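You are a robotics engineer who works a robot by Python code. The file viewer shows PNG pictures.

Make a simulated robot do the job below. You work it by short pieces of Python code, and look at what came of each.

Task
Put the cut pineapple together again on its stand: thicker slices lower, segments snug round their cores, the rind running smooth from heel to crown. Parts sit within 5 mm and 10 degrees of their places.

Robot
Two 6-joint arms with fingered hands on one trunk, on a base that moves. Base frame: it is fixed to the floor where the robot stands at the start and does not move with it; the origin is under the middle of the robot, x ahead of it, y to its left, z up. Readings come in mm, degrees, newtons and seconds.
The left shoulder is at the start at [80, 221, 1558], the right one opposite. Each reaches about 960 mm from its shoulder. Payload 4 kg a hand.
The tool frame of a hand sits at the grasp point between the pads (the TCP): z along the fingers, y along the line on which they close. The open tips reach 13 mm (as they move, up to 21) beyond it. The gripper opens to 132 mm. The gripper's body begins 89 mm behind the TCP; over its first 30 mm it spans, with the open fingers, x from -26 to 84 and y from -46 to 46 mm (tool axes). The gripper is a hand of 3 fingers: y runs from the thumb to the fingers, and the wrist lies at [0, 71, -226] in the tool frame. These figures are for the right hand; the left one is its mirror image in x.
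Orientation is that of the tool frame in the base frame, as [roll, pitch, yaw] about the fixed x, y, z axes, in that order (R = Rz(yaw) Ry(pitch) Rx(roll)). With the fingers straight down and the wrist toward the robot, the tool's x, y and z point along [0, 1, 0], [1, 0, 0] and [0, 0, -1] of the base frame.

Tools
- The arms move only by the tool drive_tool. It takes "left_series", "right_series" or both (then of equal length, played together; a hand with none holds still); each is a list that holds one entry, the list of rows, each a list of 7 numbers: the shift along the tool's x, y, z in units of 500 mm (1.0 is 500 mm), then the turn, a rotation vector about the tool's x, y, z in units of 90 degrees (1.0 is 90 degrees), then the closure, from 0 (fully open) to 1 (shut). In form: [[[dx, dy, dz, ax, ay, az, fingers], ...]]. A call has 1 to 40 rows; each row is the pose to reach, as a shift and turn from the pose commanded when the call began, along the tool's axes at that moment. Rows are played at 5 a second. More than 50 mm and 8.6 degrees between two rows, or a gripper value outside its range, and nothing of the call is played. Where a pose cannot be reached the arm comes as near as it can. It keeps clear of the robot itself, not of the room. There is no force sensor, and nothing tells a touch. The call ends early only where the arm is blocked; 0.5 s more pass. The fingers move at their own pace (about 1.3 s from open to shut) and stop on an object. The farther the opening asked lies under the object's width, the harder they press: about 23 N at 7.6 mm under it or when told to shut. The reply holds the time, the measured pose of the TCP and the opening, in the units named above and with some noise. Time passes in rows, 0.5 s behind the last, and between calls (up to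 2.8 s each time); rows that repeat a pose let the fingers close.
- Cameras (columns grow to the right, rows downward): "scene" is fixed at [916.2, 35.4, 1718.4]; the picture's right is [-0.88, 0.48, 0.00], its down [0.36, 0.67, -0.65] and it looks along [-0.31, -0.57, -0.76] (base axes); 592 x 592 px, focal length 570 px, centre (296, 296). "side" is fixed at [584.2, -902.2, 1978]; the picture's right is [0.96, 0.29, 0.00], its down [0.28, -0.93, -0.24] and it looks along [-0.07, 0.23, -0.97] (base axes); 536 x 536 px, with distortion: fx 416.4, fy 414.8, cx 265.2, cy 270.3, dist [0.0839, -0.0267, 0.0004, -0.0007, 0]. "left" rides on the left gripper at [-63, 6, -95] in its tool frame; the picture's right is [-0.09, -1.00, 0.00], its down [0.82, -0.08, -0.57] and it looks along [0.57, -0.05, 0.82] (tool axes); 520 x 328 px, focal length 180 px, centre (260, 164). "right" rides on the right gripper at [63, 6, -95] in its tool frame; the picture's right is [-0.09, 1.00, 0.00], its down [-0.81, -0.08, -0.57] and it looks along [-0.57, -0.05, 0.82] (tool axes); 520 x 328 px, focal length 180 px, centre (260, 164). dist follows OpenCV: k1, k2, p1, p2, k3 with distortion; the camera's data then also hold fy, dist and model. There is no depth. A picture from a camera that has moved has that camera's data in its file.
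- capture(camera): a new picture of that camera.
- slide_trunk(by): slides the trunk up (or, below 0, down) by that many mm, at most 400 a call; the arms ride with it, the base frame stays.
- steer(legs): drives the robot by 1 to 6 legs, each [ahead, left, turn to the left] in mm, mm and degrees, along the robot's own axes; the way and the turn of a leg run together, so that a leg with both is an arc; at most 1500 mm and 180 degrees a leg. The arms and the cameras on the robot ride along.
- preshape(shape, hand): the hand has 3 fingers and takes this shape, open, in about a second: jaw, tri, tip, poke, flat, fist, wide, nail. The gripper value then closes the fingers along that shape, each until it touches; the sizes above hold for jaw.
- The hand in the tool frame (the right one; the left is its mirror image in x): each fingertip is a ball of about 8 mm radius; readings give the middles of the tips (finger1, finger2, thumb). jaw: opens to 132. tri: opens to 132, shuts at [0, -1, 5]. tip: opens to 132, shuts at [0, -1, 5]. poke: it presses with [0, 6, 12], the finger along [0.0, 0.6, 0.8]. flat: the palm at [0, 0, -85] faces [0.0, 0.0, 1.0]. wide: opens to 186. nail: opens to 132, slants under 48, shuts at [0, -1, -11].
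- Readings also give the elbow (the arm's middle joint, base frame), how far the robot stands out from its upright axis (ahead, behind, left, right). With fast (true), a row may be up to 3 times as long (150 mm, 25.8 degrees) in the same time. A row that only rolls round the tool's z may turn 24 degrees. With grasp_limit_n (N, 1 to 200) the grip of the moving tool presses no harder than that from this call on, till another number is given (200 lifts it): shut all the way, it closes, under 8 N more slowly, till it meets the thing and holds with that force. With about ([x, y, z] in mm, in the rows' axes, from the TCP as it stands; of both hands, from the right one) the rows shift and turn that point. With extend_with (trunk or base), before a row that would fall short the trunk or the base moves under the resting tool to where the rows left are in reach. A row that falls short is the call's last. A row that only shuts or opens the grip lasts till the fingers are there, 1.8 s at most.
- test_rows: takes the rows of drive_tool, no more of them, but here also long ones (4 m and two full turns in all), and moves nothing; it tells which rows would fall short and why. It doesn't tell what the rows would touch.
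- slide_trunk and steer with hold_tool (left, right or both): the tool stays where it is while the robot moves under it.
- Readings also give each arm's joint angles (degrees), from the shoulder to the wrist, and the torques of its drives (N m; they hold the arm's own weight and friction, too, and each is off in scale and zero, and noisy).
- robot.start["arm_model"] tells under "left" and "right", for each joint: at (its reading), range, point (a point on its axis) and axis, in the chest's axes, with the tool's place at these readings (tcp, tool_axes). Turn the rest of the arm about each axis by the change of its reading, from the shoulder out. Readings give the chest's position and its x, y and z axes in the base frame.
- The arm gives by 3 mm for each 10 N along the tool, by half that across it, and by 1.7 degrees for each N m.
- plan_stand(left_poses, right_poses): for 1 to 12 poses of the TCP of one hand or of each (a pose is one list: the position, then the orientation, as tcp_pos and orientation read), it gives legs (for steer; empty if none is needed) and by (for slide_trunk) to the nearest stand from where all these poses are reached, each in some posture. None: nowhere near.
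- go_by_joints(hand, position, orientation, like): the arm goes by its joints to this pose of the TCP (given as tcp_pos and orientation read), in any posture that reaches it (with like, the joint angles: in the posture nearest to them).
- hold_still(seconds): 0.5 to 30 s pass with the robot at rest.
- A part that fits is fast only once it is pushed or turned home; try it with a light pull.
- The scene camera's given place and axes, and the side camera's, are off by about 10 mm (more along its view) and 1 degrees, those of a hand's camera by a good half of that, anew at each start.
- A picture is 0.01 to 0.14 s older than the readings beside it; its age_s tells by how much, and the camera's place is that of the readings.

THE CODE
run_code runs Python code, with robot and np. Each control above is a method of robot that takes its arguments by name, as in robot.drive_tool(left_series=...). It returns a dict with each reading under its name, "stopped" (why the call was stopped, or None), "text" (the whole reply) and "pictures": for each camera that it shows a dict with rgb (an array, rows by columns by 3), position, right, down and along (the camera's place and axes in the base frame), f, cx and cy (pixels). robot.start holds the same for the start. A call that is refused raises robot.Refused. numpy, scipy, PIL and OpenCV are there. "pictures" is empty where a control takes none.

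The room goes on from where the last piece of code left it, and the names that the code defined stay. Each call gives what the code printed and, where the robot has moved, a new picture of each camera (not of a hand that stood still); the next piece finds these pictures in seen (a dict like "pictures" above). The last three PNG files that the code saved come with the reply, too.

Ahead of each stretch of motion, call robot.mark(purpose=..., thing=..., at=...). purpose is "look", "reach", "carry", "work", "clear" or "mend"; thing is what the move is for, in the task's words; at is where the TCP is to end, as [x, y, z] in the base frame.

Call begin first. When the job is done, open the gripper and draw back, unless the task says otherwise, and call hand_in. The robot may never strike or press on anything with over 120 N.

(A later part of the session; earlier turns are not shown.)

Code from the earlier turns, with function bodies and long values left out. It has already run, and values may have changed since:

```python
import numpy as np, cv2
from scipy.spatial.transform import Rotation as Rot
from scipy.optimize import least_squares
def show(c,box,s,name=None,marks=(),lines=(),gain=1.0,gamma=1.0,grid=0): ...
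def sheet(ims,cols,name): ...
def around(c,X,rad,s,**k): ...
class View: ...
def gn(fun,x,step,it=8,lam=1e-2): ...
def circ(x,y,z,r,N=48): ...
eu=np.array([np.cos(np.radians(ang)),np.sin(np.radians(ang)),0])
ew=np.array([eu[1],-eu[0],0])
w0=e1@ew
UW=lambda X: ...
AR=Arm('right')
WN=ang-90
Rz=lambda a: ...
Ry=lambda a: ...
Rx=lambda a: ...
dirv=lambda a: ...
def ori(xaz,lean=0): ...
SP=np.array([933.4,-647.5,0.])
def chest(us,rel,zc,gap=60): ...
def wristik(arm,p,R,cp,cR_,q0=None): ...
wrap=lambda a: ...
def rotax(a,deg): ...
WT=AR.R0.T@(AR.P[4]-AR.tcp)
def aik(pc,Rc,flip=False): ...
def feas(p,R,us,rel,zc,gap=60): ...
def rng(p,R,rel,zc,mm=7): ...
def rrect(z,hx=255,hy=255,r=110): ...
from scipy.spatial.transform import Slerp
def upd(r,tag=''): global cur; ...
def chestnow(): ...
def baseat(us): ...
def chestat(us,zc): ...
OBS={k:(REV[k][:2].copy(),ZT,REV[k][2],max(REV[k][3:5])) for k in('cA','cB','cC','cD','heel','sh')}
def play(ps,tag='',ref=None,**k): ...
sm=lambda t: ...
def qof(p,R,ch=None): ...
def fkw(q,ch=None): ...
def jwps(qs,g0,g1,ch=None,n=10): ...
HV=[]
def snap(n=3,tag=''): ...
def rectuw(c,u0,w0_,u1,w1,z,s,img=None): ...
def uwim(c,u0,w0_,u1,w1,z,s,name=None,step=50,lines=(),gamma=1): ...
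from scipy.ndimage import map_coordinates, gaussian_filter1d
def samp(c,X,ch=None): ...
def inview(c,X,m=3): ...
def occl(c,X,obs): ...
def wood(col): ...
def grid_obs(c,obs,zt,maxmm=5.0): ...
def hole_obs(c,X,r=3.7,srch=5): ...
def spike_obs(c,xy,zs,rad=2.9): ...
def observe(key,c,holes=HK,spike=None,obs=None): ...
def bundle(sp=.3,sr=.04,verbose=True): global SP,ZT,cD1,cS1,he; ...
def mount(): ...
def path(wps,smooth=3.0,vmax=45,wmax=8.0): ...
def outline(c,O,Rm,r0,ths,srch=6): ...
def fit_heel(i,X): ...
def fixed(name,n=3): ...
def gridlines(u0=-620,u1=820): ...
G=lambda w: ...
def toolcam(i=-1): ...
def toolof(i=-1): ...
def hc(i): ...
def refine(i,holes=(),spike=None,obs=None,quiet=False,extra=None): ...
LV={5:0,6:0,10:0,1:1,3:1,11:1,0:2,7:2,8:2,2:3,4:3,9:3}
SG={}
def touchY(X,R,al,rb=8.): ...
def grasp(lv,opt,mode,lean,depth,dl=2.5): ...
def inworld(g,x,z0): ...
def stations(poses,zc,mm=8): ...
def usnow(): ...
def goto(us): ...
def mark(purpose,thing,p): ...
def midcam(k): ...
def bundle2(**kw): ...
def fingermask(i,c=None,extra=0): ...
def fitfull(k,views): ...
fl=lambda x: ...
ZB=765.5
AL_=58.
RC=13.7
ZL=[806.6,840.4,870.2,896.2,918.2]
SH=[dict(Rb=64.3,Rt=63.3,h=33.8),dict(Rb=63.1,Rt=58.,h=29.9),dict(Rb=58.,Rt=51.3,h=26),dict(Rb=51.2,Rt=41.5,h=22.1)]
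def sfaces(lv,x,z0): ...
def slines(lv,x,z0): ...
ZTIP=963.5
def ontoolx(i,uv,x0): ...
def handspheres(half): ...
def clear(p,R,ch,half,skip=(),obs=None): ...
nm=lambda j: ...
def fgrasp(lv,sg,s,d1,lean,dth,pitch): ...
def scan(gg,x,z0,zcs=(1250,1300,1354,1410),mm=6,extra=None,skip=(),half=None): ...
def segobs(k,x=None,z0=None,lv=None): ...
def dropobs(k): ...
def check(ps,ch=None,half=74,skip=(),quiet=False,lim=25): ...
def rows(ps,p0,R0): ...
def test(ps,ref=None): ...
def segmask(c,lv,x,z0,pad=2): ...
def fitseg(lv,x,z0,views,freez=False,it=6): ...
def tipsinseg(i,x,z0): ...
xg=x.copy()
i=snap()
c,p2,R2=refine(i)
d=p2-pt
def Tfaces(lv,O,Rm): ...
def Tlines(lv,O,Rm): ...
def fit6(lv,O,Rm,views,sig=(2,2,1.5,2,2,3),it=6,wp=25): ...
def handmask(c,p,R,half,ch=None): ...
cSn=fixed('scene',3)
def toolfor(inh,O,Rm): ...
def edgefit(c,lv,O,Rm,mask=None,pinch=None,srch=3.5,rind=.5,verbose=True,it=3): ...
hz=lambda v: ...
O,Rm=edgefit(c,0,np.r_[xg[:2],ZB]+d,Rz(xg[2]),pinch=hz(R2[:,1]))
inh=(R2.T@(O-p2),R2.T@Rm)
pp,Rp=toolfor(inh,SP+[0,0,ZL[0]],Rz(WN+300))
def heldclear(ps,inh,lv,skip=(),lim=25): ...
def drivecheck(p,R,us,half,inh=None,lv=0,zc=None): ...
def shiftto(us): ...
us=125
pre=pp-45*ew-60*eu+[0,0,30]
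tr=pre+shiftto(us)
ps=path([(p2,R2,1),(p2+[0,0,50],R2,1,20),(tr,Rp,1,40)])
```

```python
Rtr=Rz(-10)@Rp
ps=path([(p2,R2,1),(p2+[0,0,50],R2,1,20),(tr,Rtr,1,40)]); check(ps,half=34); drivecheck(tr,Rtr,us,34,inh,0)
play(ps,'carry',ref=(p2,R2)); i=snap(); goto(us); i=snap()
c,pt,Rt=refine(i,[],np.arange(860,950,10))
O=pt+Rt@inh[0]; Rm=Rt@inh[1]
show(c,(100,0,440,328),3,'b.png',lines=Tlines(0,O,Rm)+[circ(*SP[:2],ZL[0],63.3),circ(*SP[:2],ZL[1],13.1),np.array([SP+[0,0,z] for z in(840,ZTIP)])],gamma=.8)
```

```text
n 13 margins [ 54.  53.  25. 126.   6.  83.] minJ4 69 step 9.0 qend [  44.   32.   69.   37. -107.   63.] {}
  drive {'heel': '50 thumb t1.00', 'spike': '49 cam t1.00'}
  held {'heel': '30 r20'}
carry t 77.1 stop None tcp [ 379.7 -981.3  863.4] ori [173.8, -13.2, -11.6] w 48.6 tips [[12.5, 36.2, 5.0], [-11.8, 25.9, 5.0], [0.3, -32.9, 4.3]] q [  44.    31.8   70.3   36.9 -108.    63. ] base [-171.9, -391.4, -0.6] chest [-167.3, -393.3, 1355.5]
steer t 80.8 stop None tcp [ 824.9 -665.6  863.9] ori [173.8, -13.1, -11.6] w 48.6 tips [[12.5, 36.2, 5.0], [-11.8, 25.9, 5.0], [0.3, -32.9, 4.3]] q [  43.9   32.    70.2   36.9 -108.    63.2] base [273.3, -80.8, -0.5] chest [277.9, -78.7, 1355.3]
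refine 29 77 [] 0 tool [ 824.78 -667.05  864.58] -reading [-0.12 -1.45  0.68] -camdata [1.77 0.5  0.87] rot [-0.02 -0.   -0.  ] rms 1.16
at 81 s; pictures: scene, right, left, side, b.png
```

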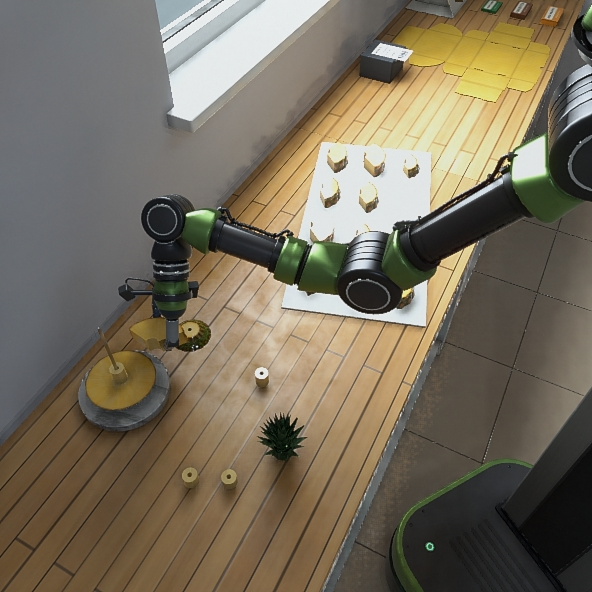

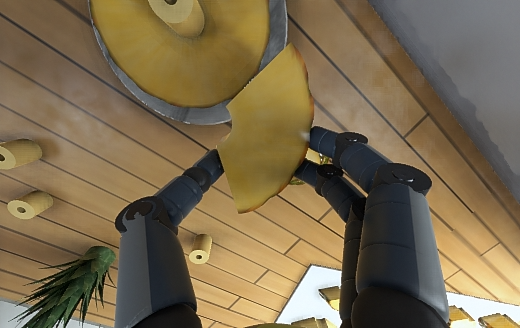

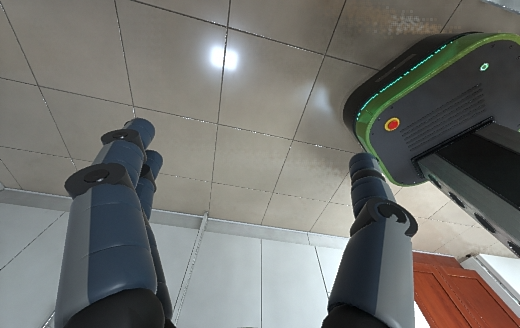

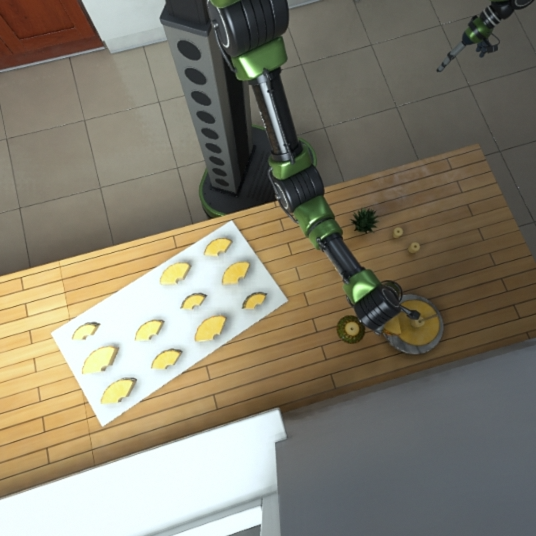

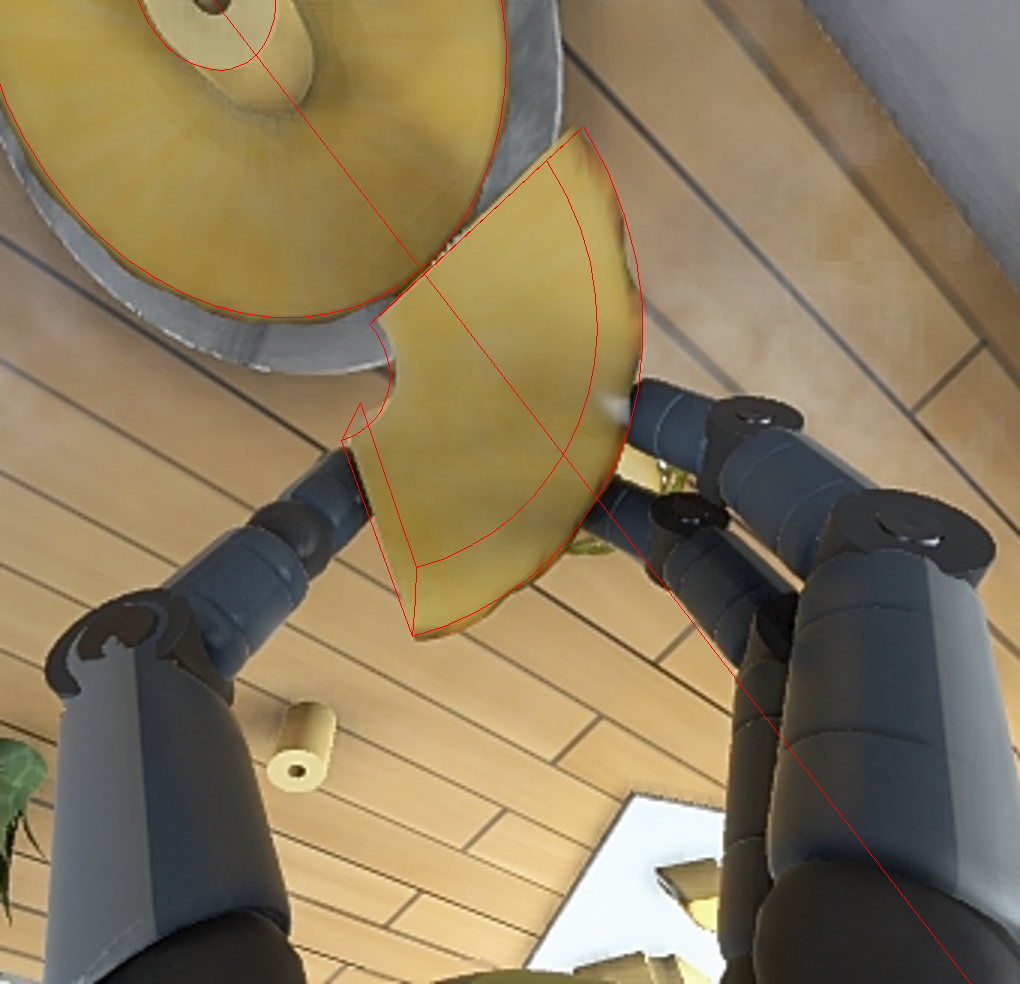

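```python
_hs=handspheres
def handspheres(half):
    S=_hs(half); S[44]=(-33,0,-128,12); return S
O,Rm=edgefit(c,0,O,Rm,pinch=hz(Rt[:,1])); inh=(Rt.T@(O-pt),Rt.T@Rm); print(inh[0])
bz=WN+300; pp,Rp=toolfor(inh,SP+[0,0,ZL[0]],Rz(bz)); b=dirv(bz)
ps=path([(pt,Rt,1),(pp+b*14-eu*14+[0,0,14],Rp,1,18),(pp+b*7+[0,0,4],Rp,1,8)],smooth=2.5); check(ps,half=34); heldclear(ps,inh,0)
play(ps,'approach',ref=(pt,Rt)); i=snap(); c,pt,Rt=refine(i,[])
O,Rm=edgefit(c,0,pt+Rt@inh[0],Rt@inh[1],pinch=hz(Rt[:,1])); print(Rz(-bz)@(O-SP),np.degrees(Rm[:2,2]),wrap(bz))
cSn=fixed('scene',3); Ls=Tlines(0,O,Rm)+[circ(*SP[:2],ZL[0],63.3),circ(*SP[:2],ZL[1],13.1),np.array([SP+[0,0,z] for z in(840,900)])]
show(c,(140,20,380,250),4.5,'b.png',lines=Ls,gamma=.8); around(cSn,SP+[0,0,880],65,7,name='a.png',lines=Ls,gamma=.7)
```

```text
edgefit O [ 860.6 -643.1  838.2] az -126.1 squeeze 3.0% n [46, 14, 37] rms [0.35, 0.51, 1.09]
[ 23.6 -34.   29. ]
 n 10 margins [ 63.  71.  24. 127.   8. 110.] minJ4 26 step 9.0 qend [ 40.  53.  26.  33. -93.  45.] {'heel': '14 thumb r9', 'spike': '17 cam r9', 'core': '10 thumb r9'}
  held {'heel': '4 r9', 'spike': '15 r9', 'core': '5 r9'}
approach t 83.5 stop None tcp [ 897.6 -682.2  837. ] ori [174.0, -12.7, -2.0] w 48.5 tips [[12.5, 36.2, 5.0], [-11.8, 25.9, 5.0], [0.3, -32.9, 4.3]] q [ 40.6  51.   31.4  33.7 -95.6  46.4] base [273.3, -80.8, -0.5] chest [277.4, -79.4, 1354.0]
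refine 30 36 [] 0 tool [ 897.67 -682.91  837.61] -reading [ 0.07 -0.71  0.61] -camdata [1.06 0.9  0.14] rot [ 0.06 -0.09  0.02] rms 0.65
 edgefit O [ 929.2 -653.2  811.3] az -116.7 squeeze 3.8% n [46, 14, 37] rms [0.21, 0.34, 0.96]
[  7.4   0.9 811.3] [-0.  -0.3] -116.27239668244238
at 84 s; pictures: scene, right, side, b.png, a.png
```

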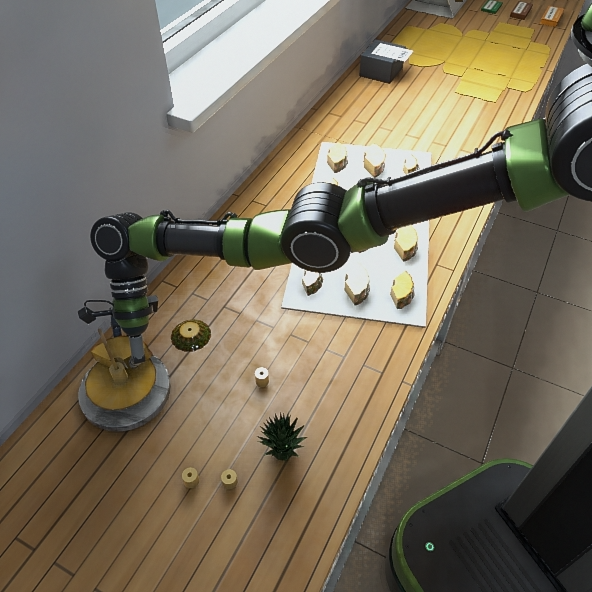

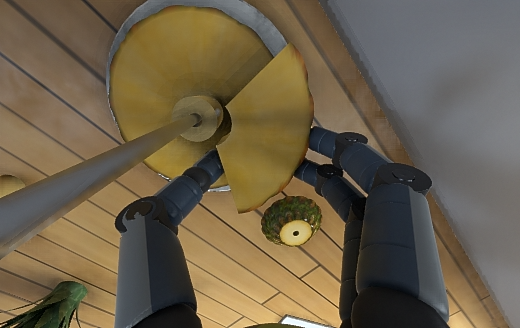

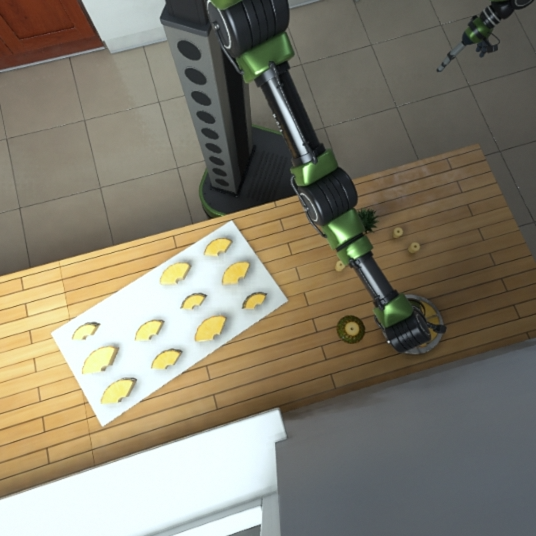

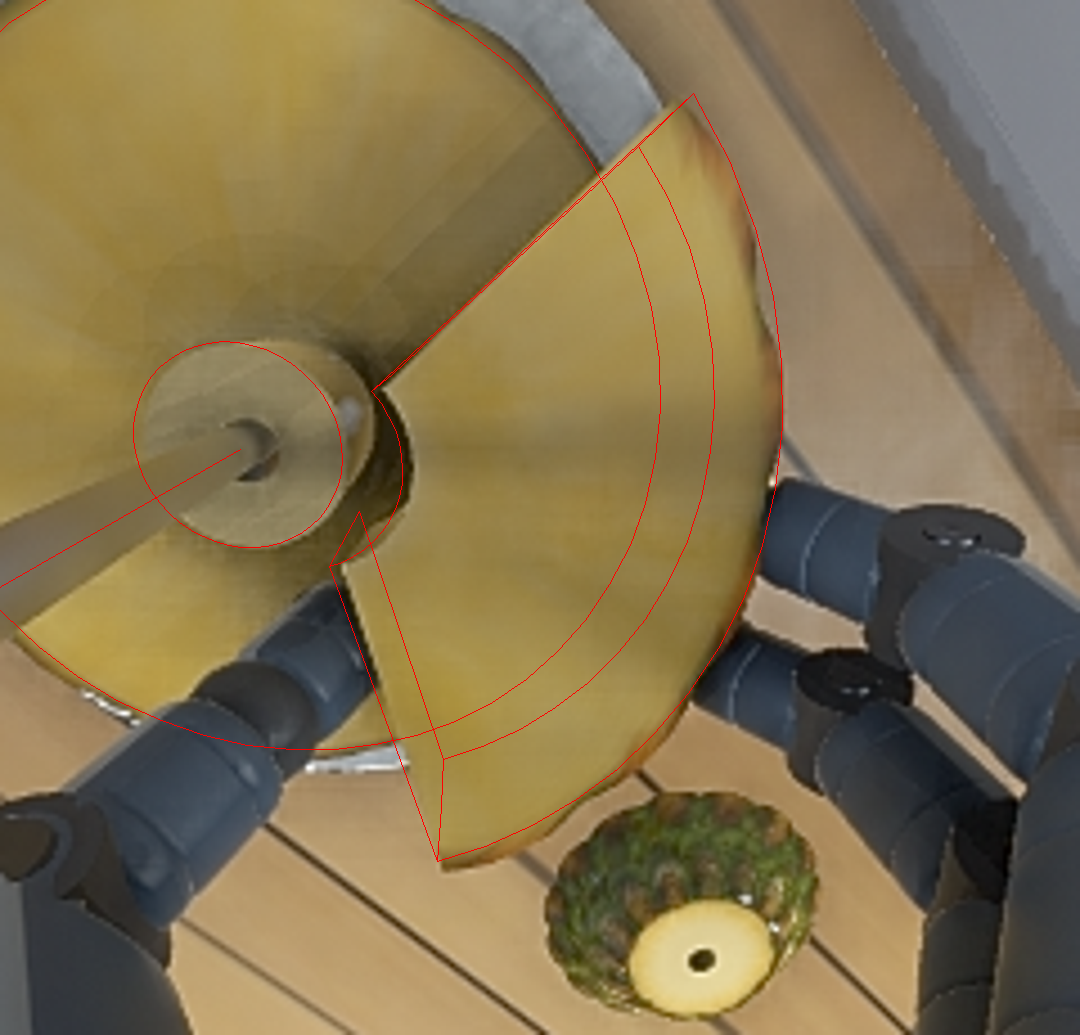

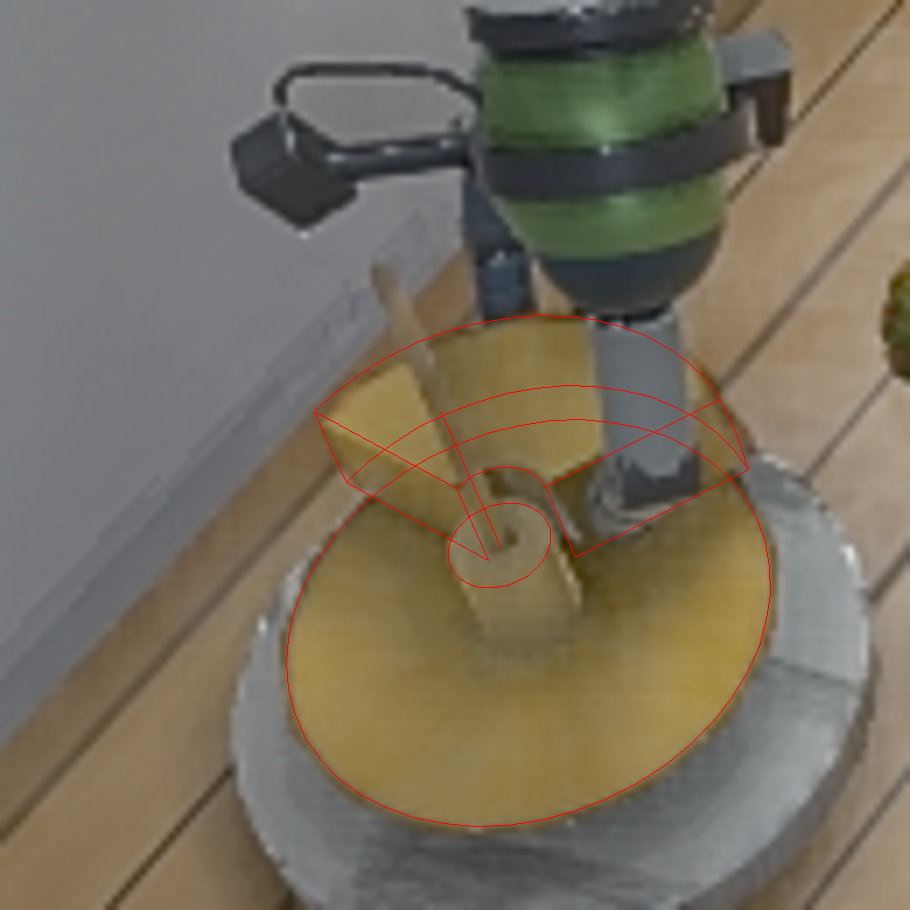

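```python
inh=(Rt.T@(O-pt),Rt.T@Rm); pp,Rp=toolfor(inh,SP+[0,0,ZL[0]],Rz(bz))
ps=path([(pt,Rt,1),(pp+b*1+[0,0,1.2],Rp,1,4),(pp-[0,0,.2],Rp,1,2)],smooth=1.5); check(ps,half=34)
play(ps,'set',ref=(pt,Rt)); i=snap(); c,pt,Rt=refine(i,['sh'])
O,Rm=edgefit(c,0,pt+Rt@inh[0],Rt@inh[1],pinch=hz(Rt[:,1])); print(Rz(-bz)@(O-SP),np.degrees(Rm[:2,2]),wrap(bz))
Ls=Tlines(0,O,Rm)[:1]+[circ(*SP[:2],ZL[0],63.3),circ(*SP[:2],ZL[1],13.1)]
show(c,(140,20,380,250),4,'b.png',lines=Ls,gamma=.8)
```

```text
n 5 margins [ 67.  71.  24. 130.  22. 127.] minJ4 26 step 0.0 qend [ 40.  53.  27.  33. -93.  45.] {'heel': '10 thumb r4', 'spike': '13 cam r4', 'core': '7 thumb r4'}
set t 84.9 stop None tcp [ 899.8 -674.3  833.4] ori [173.7, -12.5, -1.5] w 48.0 tips [[12.5, 36.2, 5.0], [-11.8, 25.9, 5.0], [0.3, -32.9, 4.3]] q [ 39.8  50.2  32.2  33.3 -95.3  46.7] base [273.3, -80.8, -0.5] chest [277.4, -79.3, 1354.0]
refine 31 35 ['sh'] 0 tool [ 900.23 -675.12  833.27] -reading [ 0.43 -0.82 -0.13] -camdata [1.92 1.22 0.92] rot [ 0.1  -0.07  0.09] rms 0.50
 edgefit O [ 930.2 -645.4  806.6] az -115.1 squeeze 2.0% n [46, 14, 37] rms [0.2, 0.53, 0.74]
[  0.   -1.7 806.6] [0.2 0.1] -116.27239668244238
at 85 s; pictures: scene, right, side, b.png
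```

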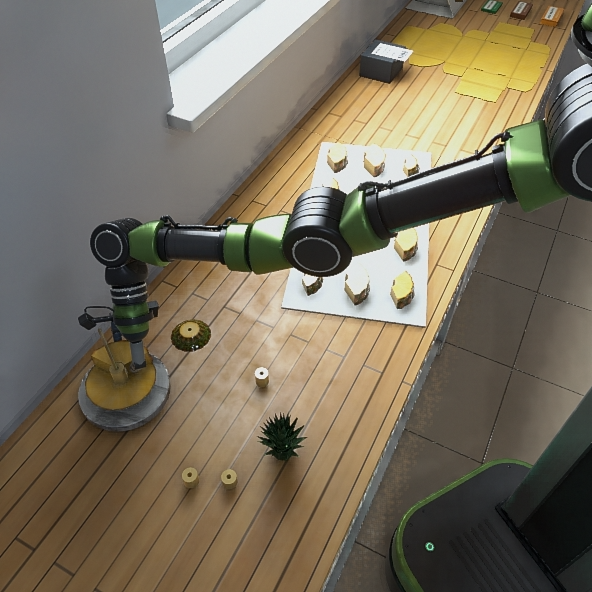

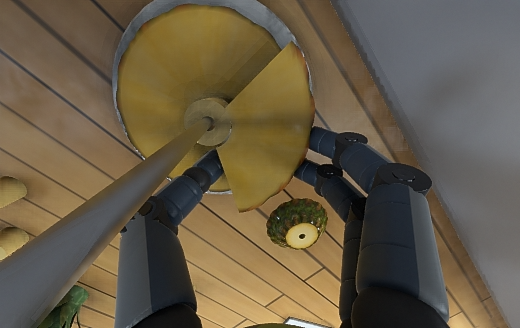

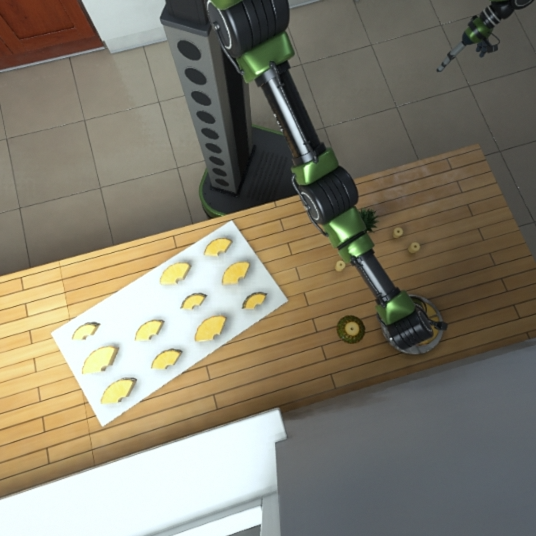

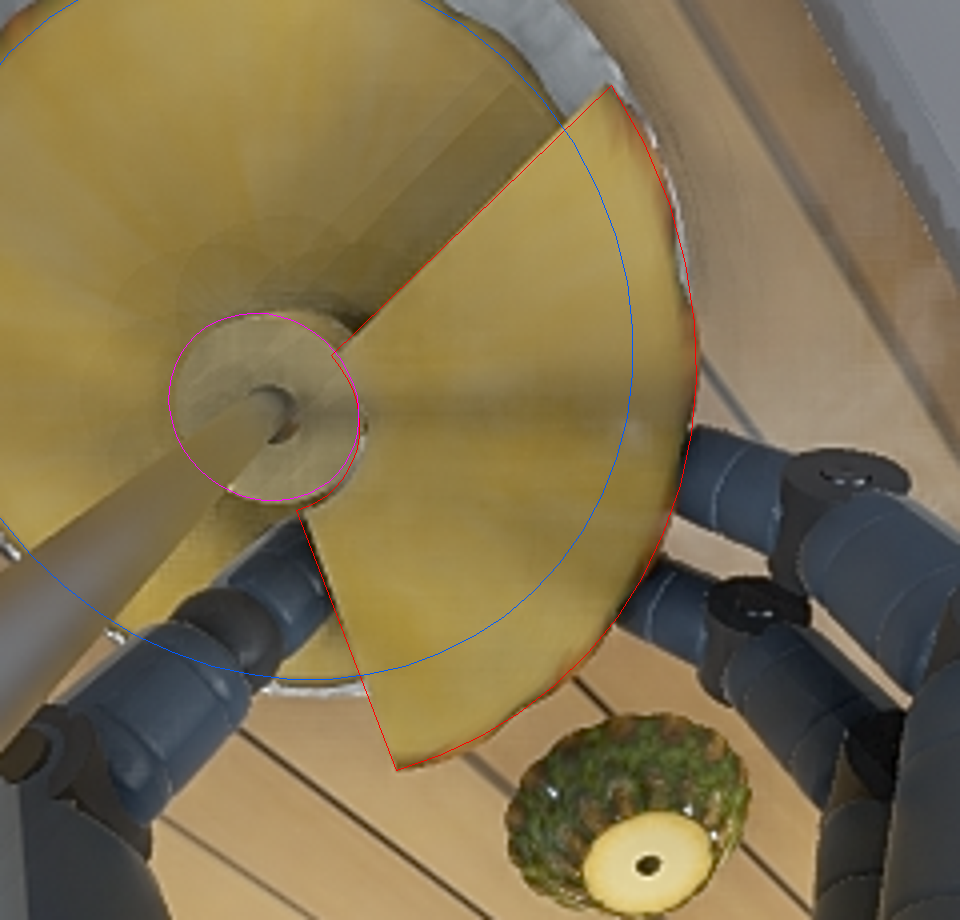

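```python
gp=fgrasp(0,1,25,10,14,15,6)
for k in(5,10): print(k,scan(gp,SG[k],ZB,zcs=(1354,)))
print('place 61',scan(gp,np.r_[SP[:2],WN+61],ZL[0],zcs=(1330,1354,1380)))
for k in(5,10):
    p,R=inworld(gp,SG[k],ZB); check([(p,R)],chestat(UW(p)[0]-150,1354),half=gp[2]/2+8+9,skip=('s%d'%k,),lim=40)
```

```text
5 1354 R -675..-275(42@-575) wall 208 spike 571 | 1354 L -25..175(15@75) wall 208 spike 562
10 1354 R -700..-625(18@-700) wall 210 spike 881 | 1354 L -375..-125(18@-275) wall 210 spike 827
place 61 1330 R 675..750(13@750) wall 69 spike 16 | 1354 R 650..725(12@725) wall 71 spike 16 | 1380 R 600..700(13@675) wall 73 spike 16
 n 1 margins [ 64.  72.  52. 162.  50.  12.] minJ4 95 step 0 qend [  43.    6.   95.    2.  -65. -160.] {'table': '14 thumb r0', 's4': '24 finger r0'}
 n 1 margins [ 64.  72.  52. 159.  49.   8.] minJ4 95 step 0 qend [  43.    6.   95.    5.  -66. -164.] {'table': '14 thumb r0', 's9': '24 finger r0', 's11': '21 thumb r0'}
at 85 s; pictures: none, as the robot has not moved
```

```python
PL={}   # placed segments
lat=dirv(bz+90); p1=pt+lat*1.1
OBS.update(segobs('p0',np.r_[SP[:2],WN+301],ZL[0],0))
def retreat(p,R,g,out,up=40):
    a=p-R[:,2]*up; return [(p,R,g),(a,R,g,14),(a+out,R,g,25)]
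w1=retreat(p1,Rt,G(70),-eu*35-ew*25+[0,0,5]); ps1=path(w1,smooth=2); check(ps1,half=43,skip=('p0',))
gp=fgrasp(0,1,25,10,14,15,6); pg,Rg=inworld(gp,SG[5],ZB); hov=pg+[0,0,65]
ps2=path([w1[-1][:3],(hov,Rg,G(72))]); check(ps2,half=44); check([(pg,Rg)],half=44,skip=('s5',))
```

```text
n 7 margins [ 65.  72.  27. 129.   4. 118.] minJ4 29 step 7.0 qend [  42.   39.   60.   35. -111.   54.] {'heel': '13 thumb r0', 'spike': '11 cam r1', 'core': '9 thumb r0', 'sp0': '4 finger r0'}
 n 22 margins [ 13.  86.  59. 119.   4.  22.] minJ4 61 step 6.0 qend [ 94.  25.  80.  29. -83. 150.] {}
 n 1 margins [ 13.  91.  68. 133.  41.  27.] minJ4 70 step 0 qend [ 94.  25.  70.  31. -74. 145.] {'table': '14 thumb r0', 's4': '24 finger r0'}
at 85 s; pictures: none, as the robot has not moved
```

```python
full=[(p1,Rt,1),(p1,Rt,G(70))]+ps1
if test(full,(pt,Rt)):
    mark('clear','segment of the lowest slice',w1[-1][0]); play(full,'release',ref=(pt,Rt)); i=snap(); c,pt,Rt=refine(i,['sh'])
    O,Rm=edgefit(c,0,SP+[0,0,ZL[0]],Rz(bz+1),mask=fingermask(i)); PL[0,0]=(O,Rm); print(Rz(-bz)@(O-SP))
    show(c,(100,0,380,200),4,'a.png',lines=Tlines(0,O,Rm)[:1]+[circ(*SP[:2],ZL[0],63.3),circ(*SP[:2],ZL[1],13.1)],gamma=.8)
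    ps2=path([(pt,Rt,G(70)),(hov,Rg,G(70))])
    if test(ps2,(pt,Rt)):
        mark('reach','segment of the lowest slice',pg); play(ps2,'reach',ref=(pt,Rt)); i=snap(); c,pt,Rt=refine(i)
        O,Rm=edgefit(c,0,np.r_[SG[5][:2],ZB],Rz(SG[5][2]),mask=fingermask(i)); print(SG[5])
        show(c,(140,0,400,220),4,'b.png',lines=Tlines(0,O,Rm),gamma=1.3)
```

```text
test: every row is in reach | max step 17.4 mm 0.0 deg
release t 88.6 stop None tcp [ 849.6 -669.1  875.4] ori [173.7, -12.4, -1.6] w 70.6 tips [[12.0, 44.4, 4.7], [-12.3, 42.9, 5.0], [-0.3, -44.7, 3.8]] q [  42.5   38.3   61.3   35.1 -111.2   54.4] base [273.3, -80.8, -0.5] chest [277.0, -79.1, 1354.0]
refine 32 79 ['sh'] 0 tool [ 849.87 -669.89  876.21] -reading [ 0.27 -0.79  0.81] -camdata [ 0.77 -0.57  0.16] rot [0.05 0.03 0.05] rms 1.05
 edgefit O [ 931.1 -645.7  806.6] az -115.1 squeeze 0.0% n [31, 14, 31] rms [0.12, 0.19, 0.78]
[ -0.1  -0.7 806.6]
 test: every row is in reach | max step 26.6 mm 7.8 deg
reach t 93.5 stop None tcp [ 373.  -844.7  854. ] ori [174.2, 14.1, -148.7] w 70.6 tips [[12.0, 44.4, 4.7], [-12.3, 42.9, 5.0], [-0.3, -44.7, 3.8]] q [ 95.   25.1  79.2  30.1 -83.  149.6] base [273.3, -80.8, -0.5] chest [276.2, -80.1, 1354.4]
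refine 33 119 [] 0 tool [ 373.6  -844.51  853.61] -reading [ 0.6   0.19 -0.39] -camdata [ 0.52 -0.76  0.21] rot [ 0.04  0.05 -0.1 ] rms 0.84
 edgefit O [ 415.  -854.3  765.5] az 145.6 squeeze 0.0% n [46, 14, 37] rms [0.11, 0.53, 0.88]
[ 414.1 -854.5  144.5]
at 93 s; pictures: scene, right, side, a.png, b.png
```

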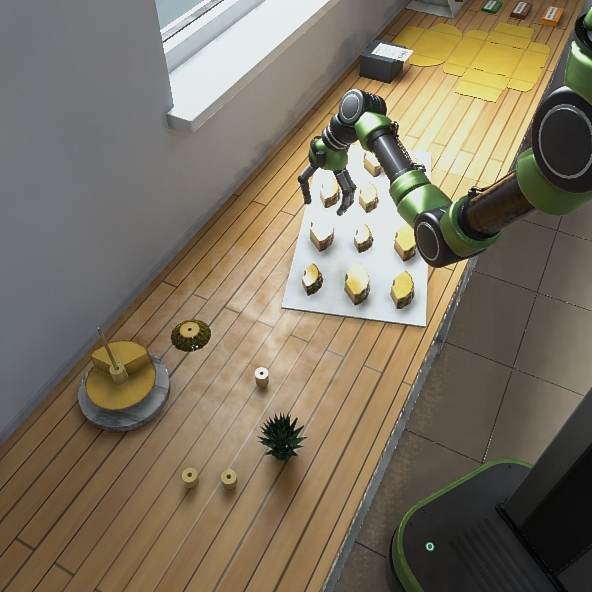

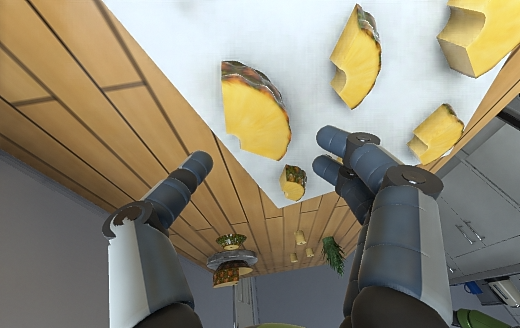

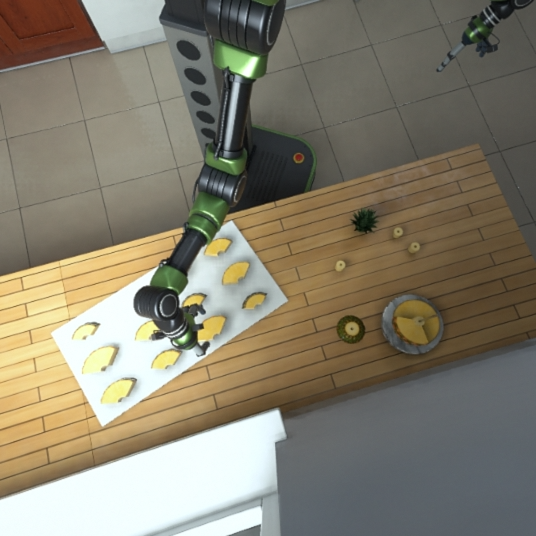

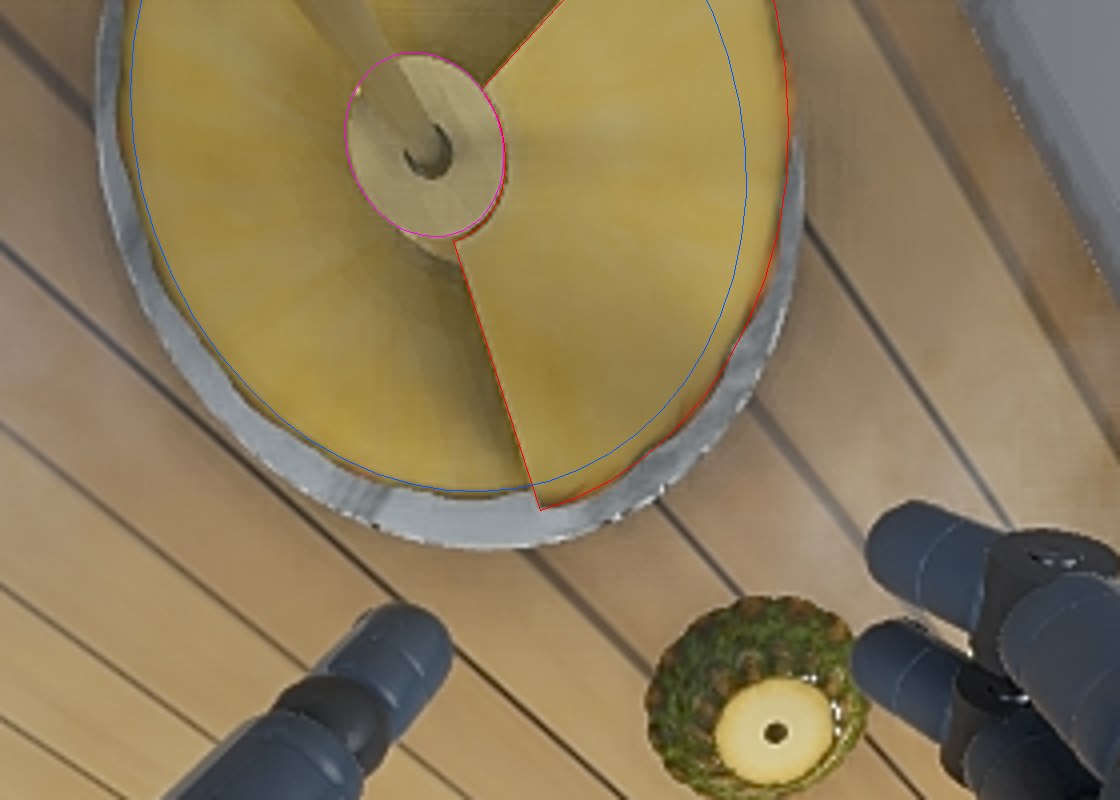

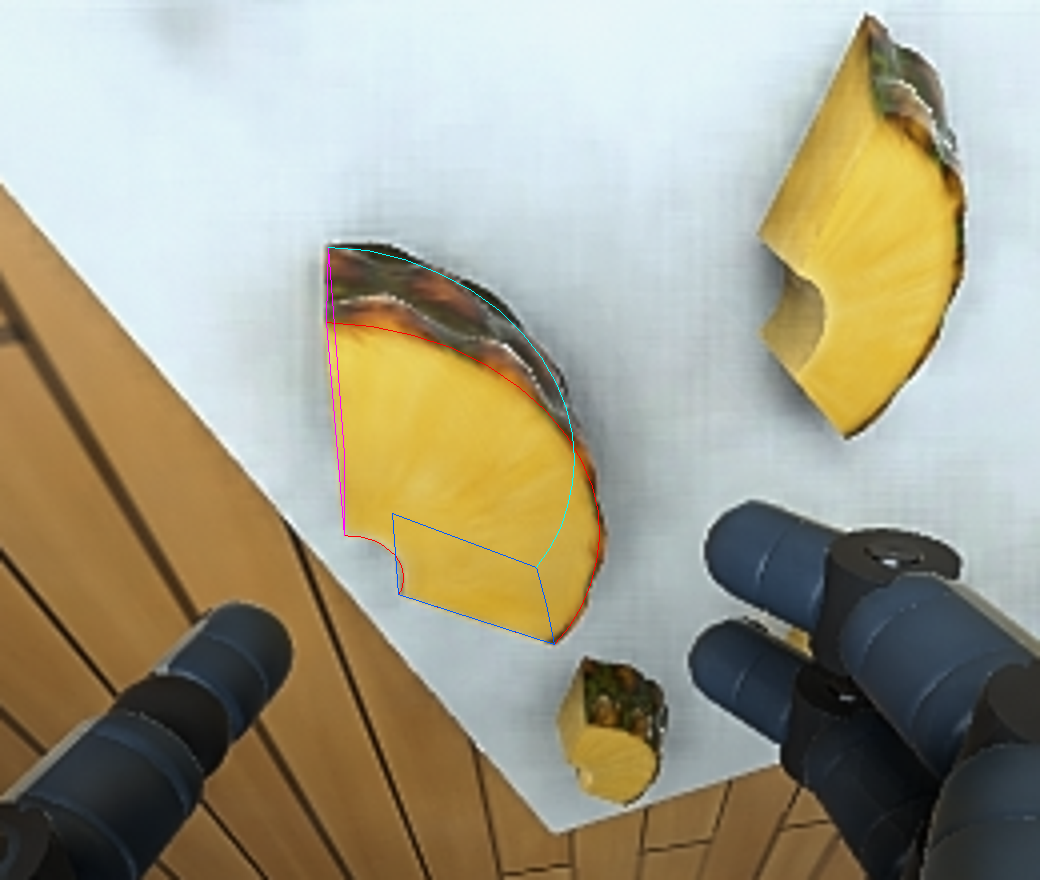

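```python
azof=lambda Rm:np.degrees(np.arctan2(Rm[1,0],Rm[0,0]))
def pick(k,gg,wopen,force=7.5,lift=12):
    global c,pt,Rt,O,Rm,inh,i
    lv=LV[k]; pg,Rg=inworld(gg,SG[k],ZB)
    ps=path([(pt,Rt,G(wopen)),(pg+[0,0,25],Rg,G(wopen),20),(pg,Rg,G(wopen),10)],smooth=2); check(ps,half=wopen/2+8.5,skip=('s%d'%k,))
    play(ps+[(pg,Rg,G(wopen)),(pg,Rg,1)],'grip',ref=(pt,Rt),grasp_limit_n=force); i=snap(); c,pt,Rt=refine(i); print(' off',pt-pg)
    O,Rm=edgefit(c,lv,np.r_[SG[k][:2],ZB],Rz(SG[k][2]),pinch=hz(Rt[:,1])); print(' was',SG[k],'tips',tipsinseg(i,np.r_[O[:2],azof(Rm)],ZB))
    inh=(Rt.T@(O-pt),Rt.T@Rm); im=show(c,(160,35,380,250),3.5,lines=Tlines(lv,O,Rm),marks=list(pt+HV[i]['tips']@Rt.T)); dropobs('s%d'%k)
    return im
def lift(lv,dz=12):
    global c,pt,Rt,O,Rm,inh,i
    play(path([(pt,Rt,1),(pt+[0,0,dz],Rt,1,6)],smooth=1.5),'lift',ref=(pt,Rt)); i=snap(); c,pt,Rt=refine(i)
    O,Rm=edgefit(c,lv,pt+Rt@inh[0],Rt@inh[1],pinch=hz(Rt[:,1])); new=(Rt.T@(O-pt),Rt.T@Rm); print(' in hand moved',new[0]-inh[0],'turn %.1f'%np.degrees(Rot.from_matrix(new[1].T@inh[1]).magnitude())); inh=new
    return show(c,(160,35,380,250),3.5,lines=Tlines(lv,O,Rm),marks=list(pt+HV[i]['tips']@Rt.T))
SG[5]=np.r_[O[:2],azof(Rm)]
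im1=pick(5,gp,70); mark('carry','segment of the lowest slice',inworld(gp,np.r_[SP[:2],WN+61],ZL[0])[0]); im2=lift(0); sheet([im1,im2],2,'a.png')
cSn=fixed('scene',3); around(cSn,O+Rm@[30,0,20],28,12,name='b.png',lines=Tlines(0,O,Rm))
```

```text
n 7 margins [ 12.  91.  67. 133.  33.  23.] minJ4 69 step 2.0 qend [ 94.  25.  69.  31. -74. 144.] {'table': '14 thumb r6', 's4': '25 finger r6'}
grip t 96.7 stop None tcp [ 377.4 -844.1  793.1] ori [173.6, 13.6, -148.3] w 50.9 tips [[12.6, 31.0, 5.6], [-12.5, 38.8, 4.7], [0.0, -32.3, 4.4]] q [ 94.5  24.8  69.7  30.6 -74.8 144.5] base [273.3, -80.8, -0.5] chest [276.3, -80.4, 1354.4]
refine 34 93 [] 0 tool [ 377.28 -844.23  792.89] -reading [-0.12 -0.13 -0.21] -camdata [0.23 0.23 0.6 ] rot [-0.05  0.03 -0.07] rms 1.13
 off [ 1.8 -0.5  0.6]
 edgefit O [ 416.8 -853.7  765.5] az 144.3 squeeze -2.5% n [46, 14, 37] rms [0.33, 0.52, 0.71]
 was [ 415.  -854.3  145.6] tips [(72.6, 11.3, 22.3), (69.9, -8.9, 30.0), (26.9, 73.3, 19.7)]
lift t 97.9 stop None tcp [ 375.9 -843.4  805.4] ori [173.6, 13.6, -148.3] w 49.8 tips [[11.5, 29.4, 4.7], [-12.0, 37.8, 4.5], [0.0, -32.3, 4.4]] q [ 94.6  24.7  71.8  30.3 -76.6 145.5] base [273.3, -80.8, -0.5] chest [276.2, -80.4, 1354.4]
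refine 35 99 [] 0 tool [ 376.19 -844.23  805.38] -reading [ 0.29 -0.83 -0.02] -camdata [ 0.51  0.19 -0.3 ] rot [-0.11  0.07 -0.11] rms 1.04
 edgefit O [ 415.6 -854.1  778. ] az 144.9 squeeze 0.3% n [46, 14, 37] rms [0.43, 1.21, 0.95]
 in hand moved [ 0.3 -0.3 -0.1] turn 0.7
at 98 s; pictures: scene, right, side, a.png, b.png
```

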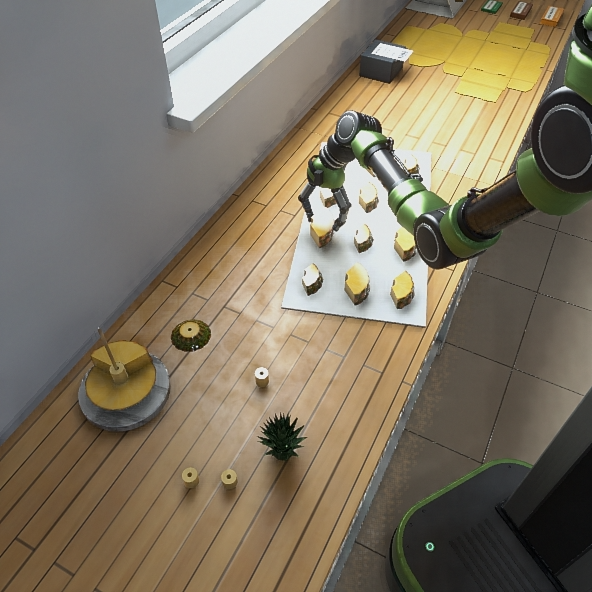

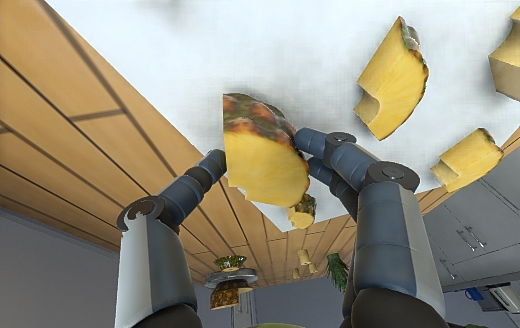

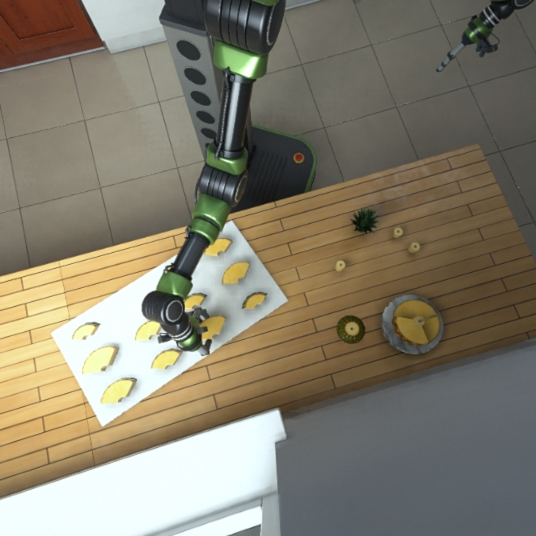

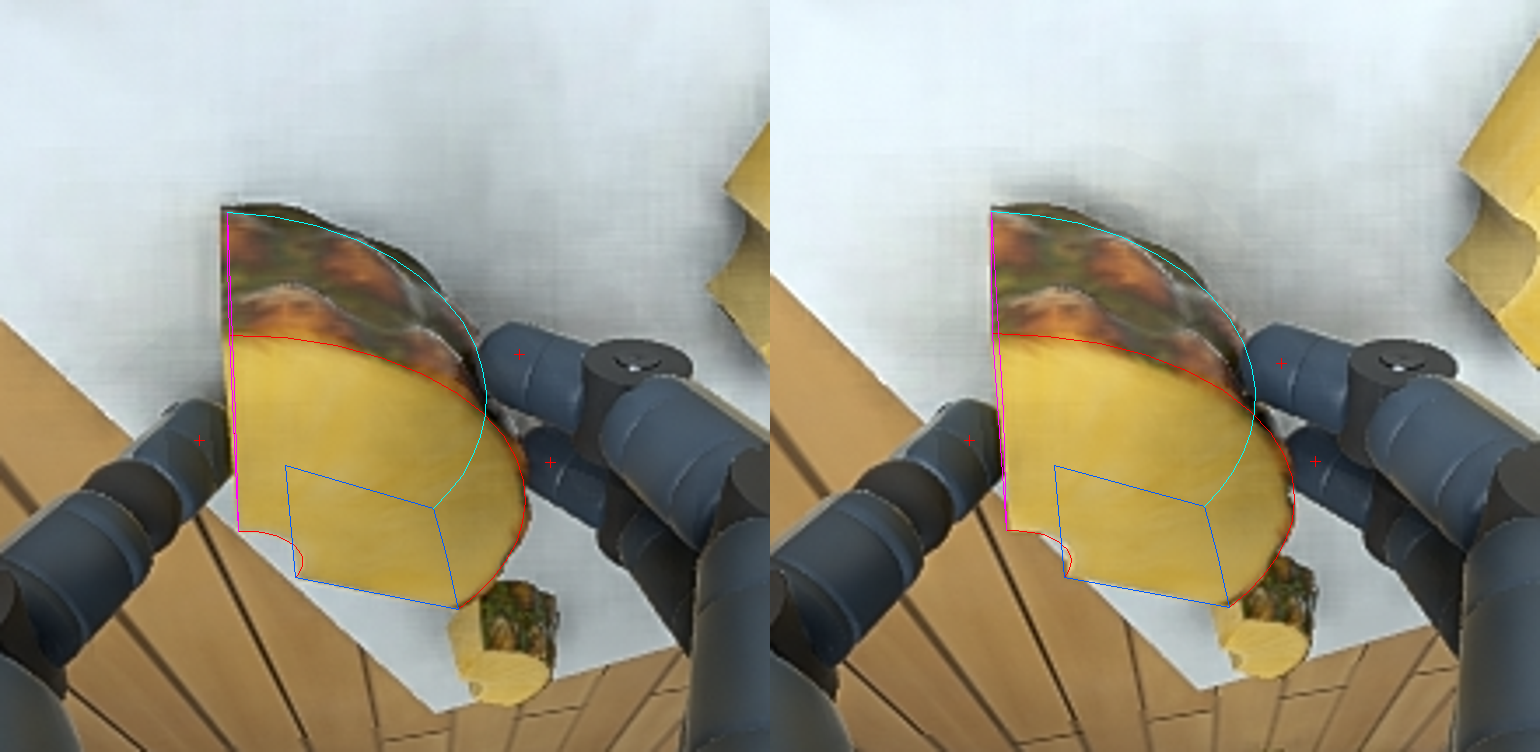

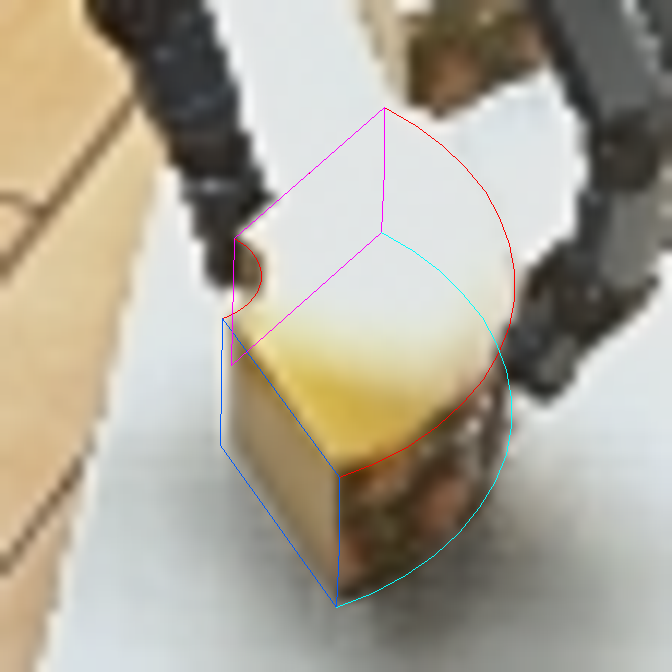

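```python
def swing(pa,Ra,pb,Rb,dyaw,ch,g,n=24,q6=-109,bulge=np.zeros(3)):
    "turn about the upright by dyaw while the wrist goes from a to b; the hand tilts only as far as the wrist's limit asks"
    wa,wb=pa+Ra@WT,pb+Rb@WT; sl=Slerp([0,1],Rot.from_matrix([Ra,Rz(-dyaw)@Rb])); o=[]; tl=[]
    for t in np.linspace(0,1,n+1):
        R=Rz(dyaw*t)@sl(t).as_matrix(); w_=wa+(wb-wa)*t+bulge*np.sin(np.pi*t); q=qof(w_-R@WT,R,ch)
        d=q6-q[4]; d=3*np.log1p(np.exp(d/3))*min(1,8*t,8*(1-t)); q[4]+=d; tl.append(d); o.append((*fkw(q,ch),g))
    print('  swing tilt %.0f'%max(tl)); return o
bz=azof(PL[0,0][1])+120; b=dirv(bz); pp,Rp=toolfor(inh,SP+[0,0,ZL[0]],Rz(bz))
for u in(650,675,700,725): print(u,end=''); check([(pp,Rp),(pp+b*14+eu*14+[0,0,14],Rp)],chestat(u,1354),half=34,lim=70,skip=('stand','heel'))
us=690; ch=chestat(us,1354); up=pt+[0,0,70]; drivecheck(up,Rt,us,34,inh,0); pa=up-shiftto(us)
pre=pp+b*20+eu*55-ew*25+[0,0,35]
sw=swing(pa,Rt,pre,Rp,(bz-azof(Rm))%360,ch,1,bulge=eu*60+[0,0,10])
ps=path(sw+[(pp+b*14+eu*10+[0,0,14],Rp,1,16),(pp+b*7+[0,0,4],Rp,1,8)],wmax=7.3); check(ps,ch,half=34,lim=40); heldclear(ps,inh,0,lim=40); print(np.array([np.r_[UW(q[0]),q[0][2]] for q in ps])[::3])
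```

```text
650 n 2 margins [ 39.  81.  44. 130.  11. 124.] minJ4 46 step 3.0 qend [  65.   43.   48.  -34. -104.  -47.] {'table': '57 thumb r0', 'wall': '67 wrist r1', 'spike': '15 thumb r0', 'core': '5 thumb r0', 'sp0': '28 thumb r0'}
675 n 2 margins [ 37.  80.  41. 130.  13. 123.] minJ4 43 step 4.0 qend [  67.   44.   46.  -34. -102.  -49.] {'table': '57 thumb r0', 'wall': '67 wrist r1', 'spike': '15 thumb r0', 'core': '5 thumb r0', 'sp0': '28 thumb r0'}
700 n 2 margins [ 35.  78.  37. 129.  15. 122.] minJ4 39 step 4.0 qend [  70.   45.   43.  -35. -100.  -50.] {'table': '57 thumb r0', 'wall': '66 wrist r1', 'spike': '15 thumb r0', 'core': '5 thumb r0', 'sp0': '28 thumb r0'}
725 n 2 margins [ 33.  75.  32. 129.  18. 121.] minJ4 34 step 5.0 qend [ 72.  47.  39. -35. -97. -51.] {'table': '57 thumb r0', 'wall': '66 wrist r1', 'spike': '15 thumb r0', 'core': '5 thumb r0', 'sp0': '28 thumb r0'}
  drive {}
  held {}
  swing tilt 34
 n 42 margins [ 13.  78.  39. 126.   2.  22.] minJ4 41 step 7.0 qend [ 71.  46.  41. -35. -98. -49.] {'heel': '15 thumb r41', 'spike': '18 thumb r41', 'core': '8 thumb r41', 'sp0': '32 thumb r41'}
  held {'heel': '4 r41', 'stand': '30 r41', 'spike': '15 r41', 'core': '5 r41', 'sp0': '7 r41'}
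[[414.3 344.5 874. ]
 [457.2 340.2 876. ]
 [504.  334.8 878.1]
 [538.6 350.  877.7]
 [557.  386.7 875.1]
 [555.9 423.2 873.8]
 [542.6 453.1 875.9]
 [527.6 474.8 880.4]
 [516.5 488.1 883.9]
 [511.6 492.8 883.5]
 [515.8 483.  877.3]
 [524.1 471.3 867.9]
 [493.5 488.6 853.8]
 [467.1 492.9 840.8]]
at 98 s; pictures: none, as the robot has not moved
```

```python
def swing(pa,Ra,pb,Rb,dyaw,ch,g,n=24,q6=-109,bulge=np.zeros(3),ease=lambda t:t):
    wa,wb=pa+Ra@WT,pb+Rb@WT; sl=Slerp([0,1],Rot.from_matrix([Ra,Rz(-dyaw)@Rb])); o=[]; tl=[]
    for t in np.linspace(0,1,n+1):
        R=Rz(dyaw*t)@sl(t).as_matrix(); w_=wa+(wb-wa)*ease(t)+bulge*np.sin(np.pi*t); q=qof(w_-R@WT,R,ch)
        d=q6-q[4]; d=2*np.log1p(np.exp(d/2))*min(1,12*t,12*(1-t)); q[4]+=d; tl.append(d); o.append((*fkw(q,ch),g))
    print('  swing tilt %.0f'%max(tl)); return o
def plan61(pa,Ra,ch):
    pre=pp+b*16+eu*22+[0,0,18]
    sw=swing(pa,Ra,pre,Rp,(bz-azof(Ra@inh[1]))%360,ch,1,bulge=eu*55+ew*12+[0,0,18],ease=lambda t:1-(1-t)**3)
    ps=path(sw,wmax=7.2); check(ps,ch,half=34,lim=40); heldclear(ps,inh,0,lim=40); return ps
ps=plan61(pa,Rt,ch)
play(path([(pt,Rt,1),(up,Rt,1,20)],smooth=2),'lift',ref=(pt,Rt)); goto(us); i=snap(); c,pt,Rt=refine(i)
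ps=plan61(pt,Rt,chestnow()); test(ps,(pt,Rt))
```

```text
swing tilt 21
 n 35 margins [ 13.  80.  44. 127.   6.  22.] minJ4 46 step 8.0 qend [  68.   44.   46.  -34. -102.  -49.] {'heel': '28 thumb r34', 'spike': '34 cam r5', 'core': '35 thumb r34'}
  held {'heel': '17 r34', 'core': '30 r33', 'sp0': '37 r34'}
lift t 99.4 stop None tcp [ 375.7 -844.9  875.1] ori [173.6, 13.6, -148.3] w 49.7 tips [[11.5, 29.4, 4.7], [-12.0, 37.8, 4.5], [0.0, -32.3, 4.4]] q [ 94.6  25.8  81.7  29.5 -86.1 151. ] base [273.3, -80.8, -0.5] chest [276.2, -80.4, 1354.4]
steer t 102.8 stop None tcp [ 848.8 -543.5  874.2] ori [173.6, 13.9, -148.8] w 49.7 tips [[11.5, 29.4, 4.7], [-12.0, 37.8, 4.5], [0.0, -32.3, 4.4]] q [ 94.7  25.9  81.8  29.6 -86.2 151. ] base [753.4, 224.2, -0.9] chest [754.1, 221.0, 1355.2]
refine 36 60 [] 0 tool [ 848.82 -544.03  874.64] -reading [ 0.02 -0.53  0.44] -camdata [0.06 0.64 0.48] rot [-0.04  0.   -0.04] rms 3.47
  swing tilt 22
 n 35 margins [ 14.  82.  48. 127.   6.  21.] minJ4 50 step 8.0 qend [  67.   42.   50.  -35. -104.  -50.] {'heel': '28 thumb r34', 'spike': '28 cam r5', 'core': '35 thumb r34'}
  held {'heel': '17 r34', 'core': '30 r33', 'sp0': '37 r34'}
 test: every row is in reach | max step 29.3 mm 8.8 deg
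at 103 s; pictures: scene, right, left, side
```

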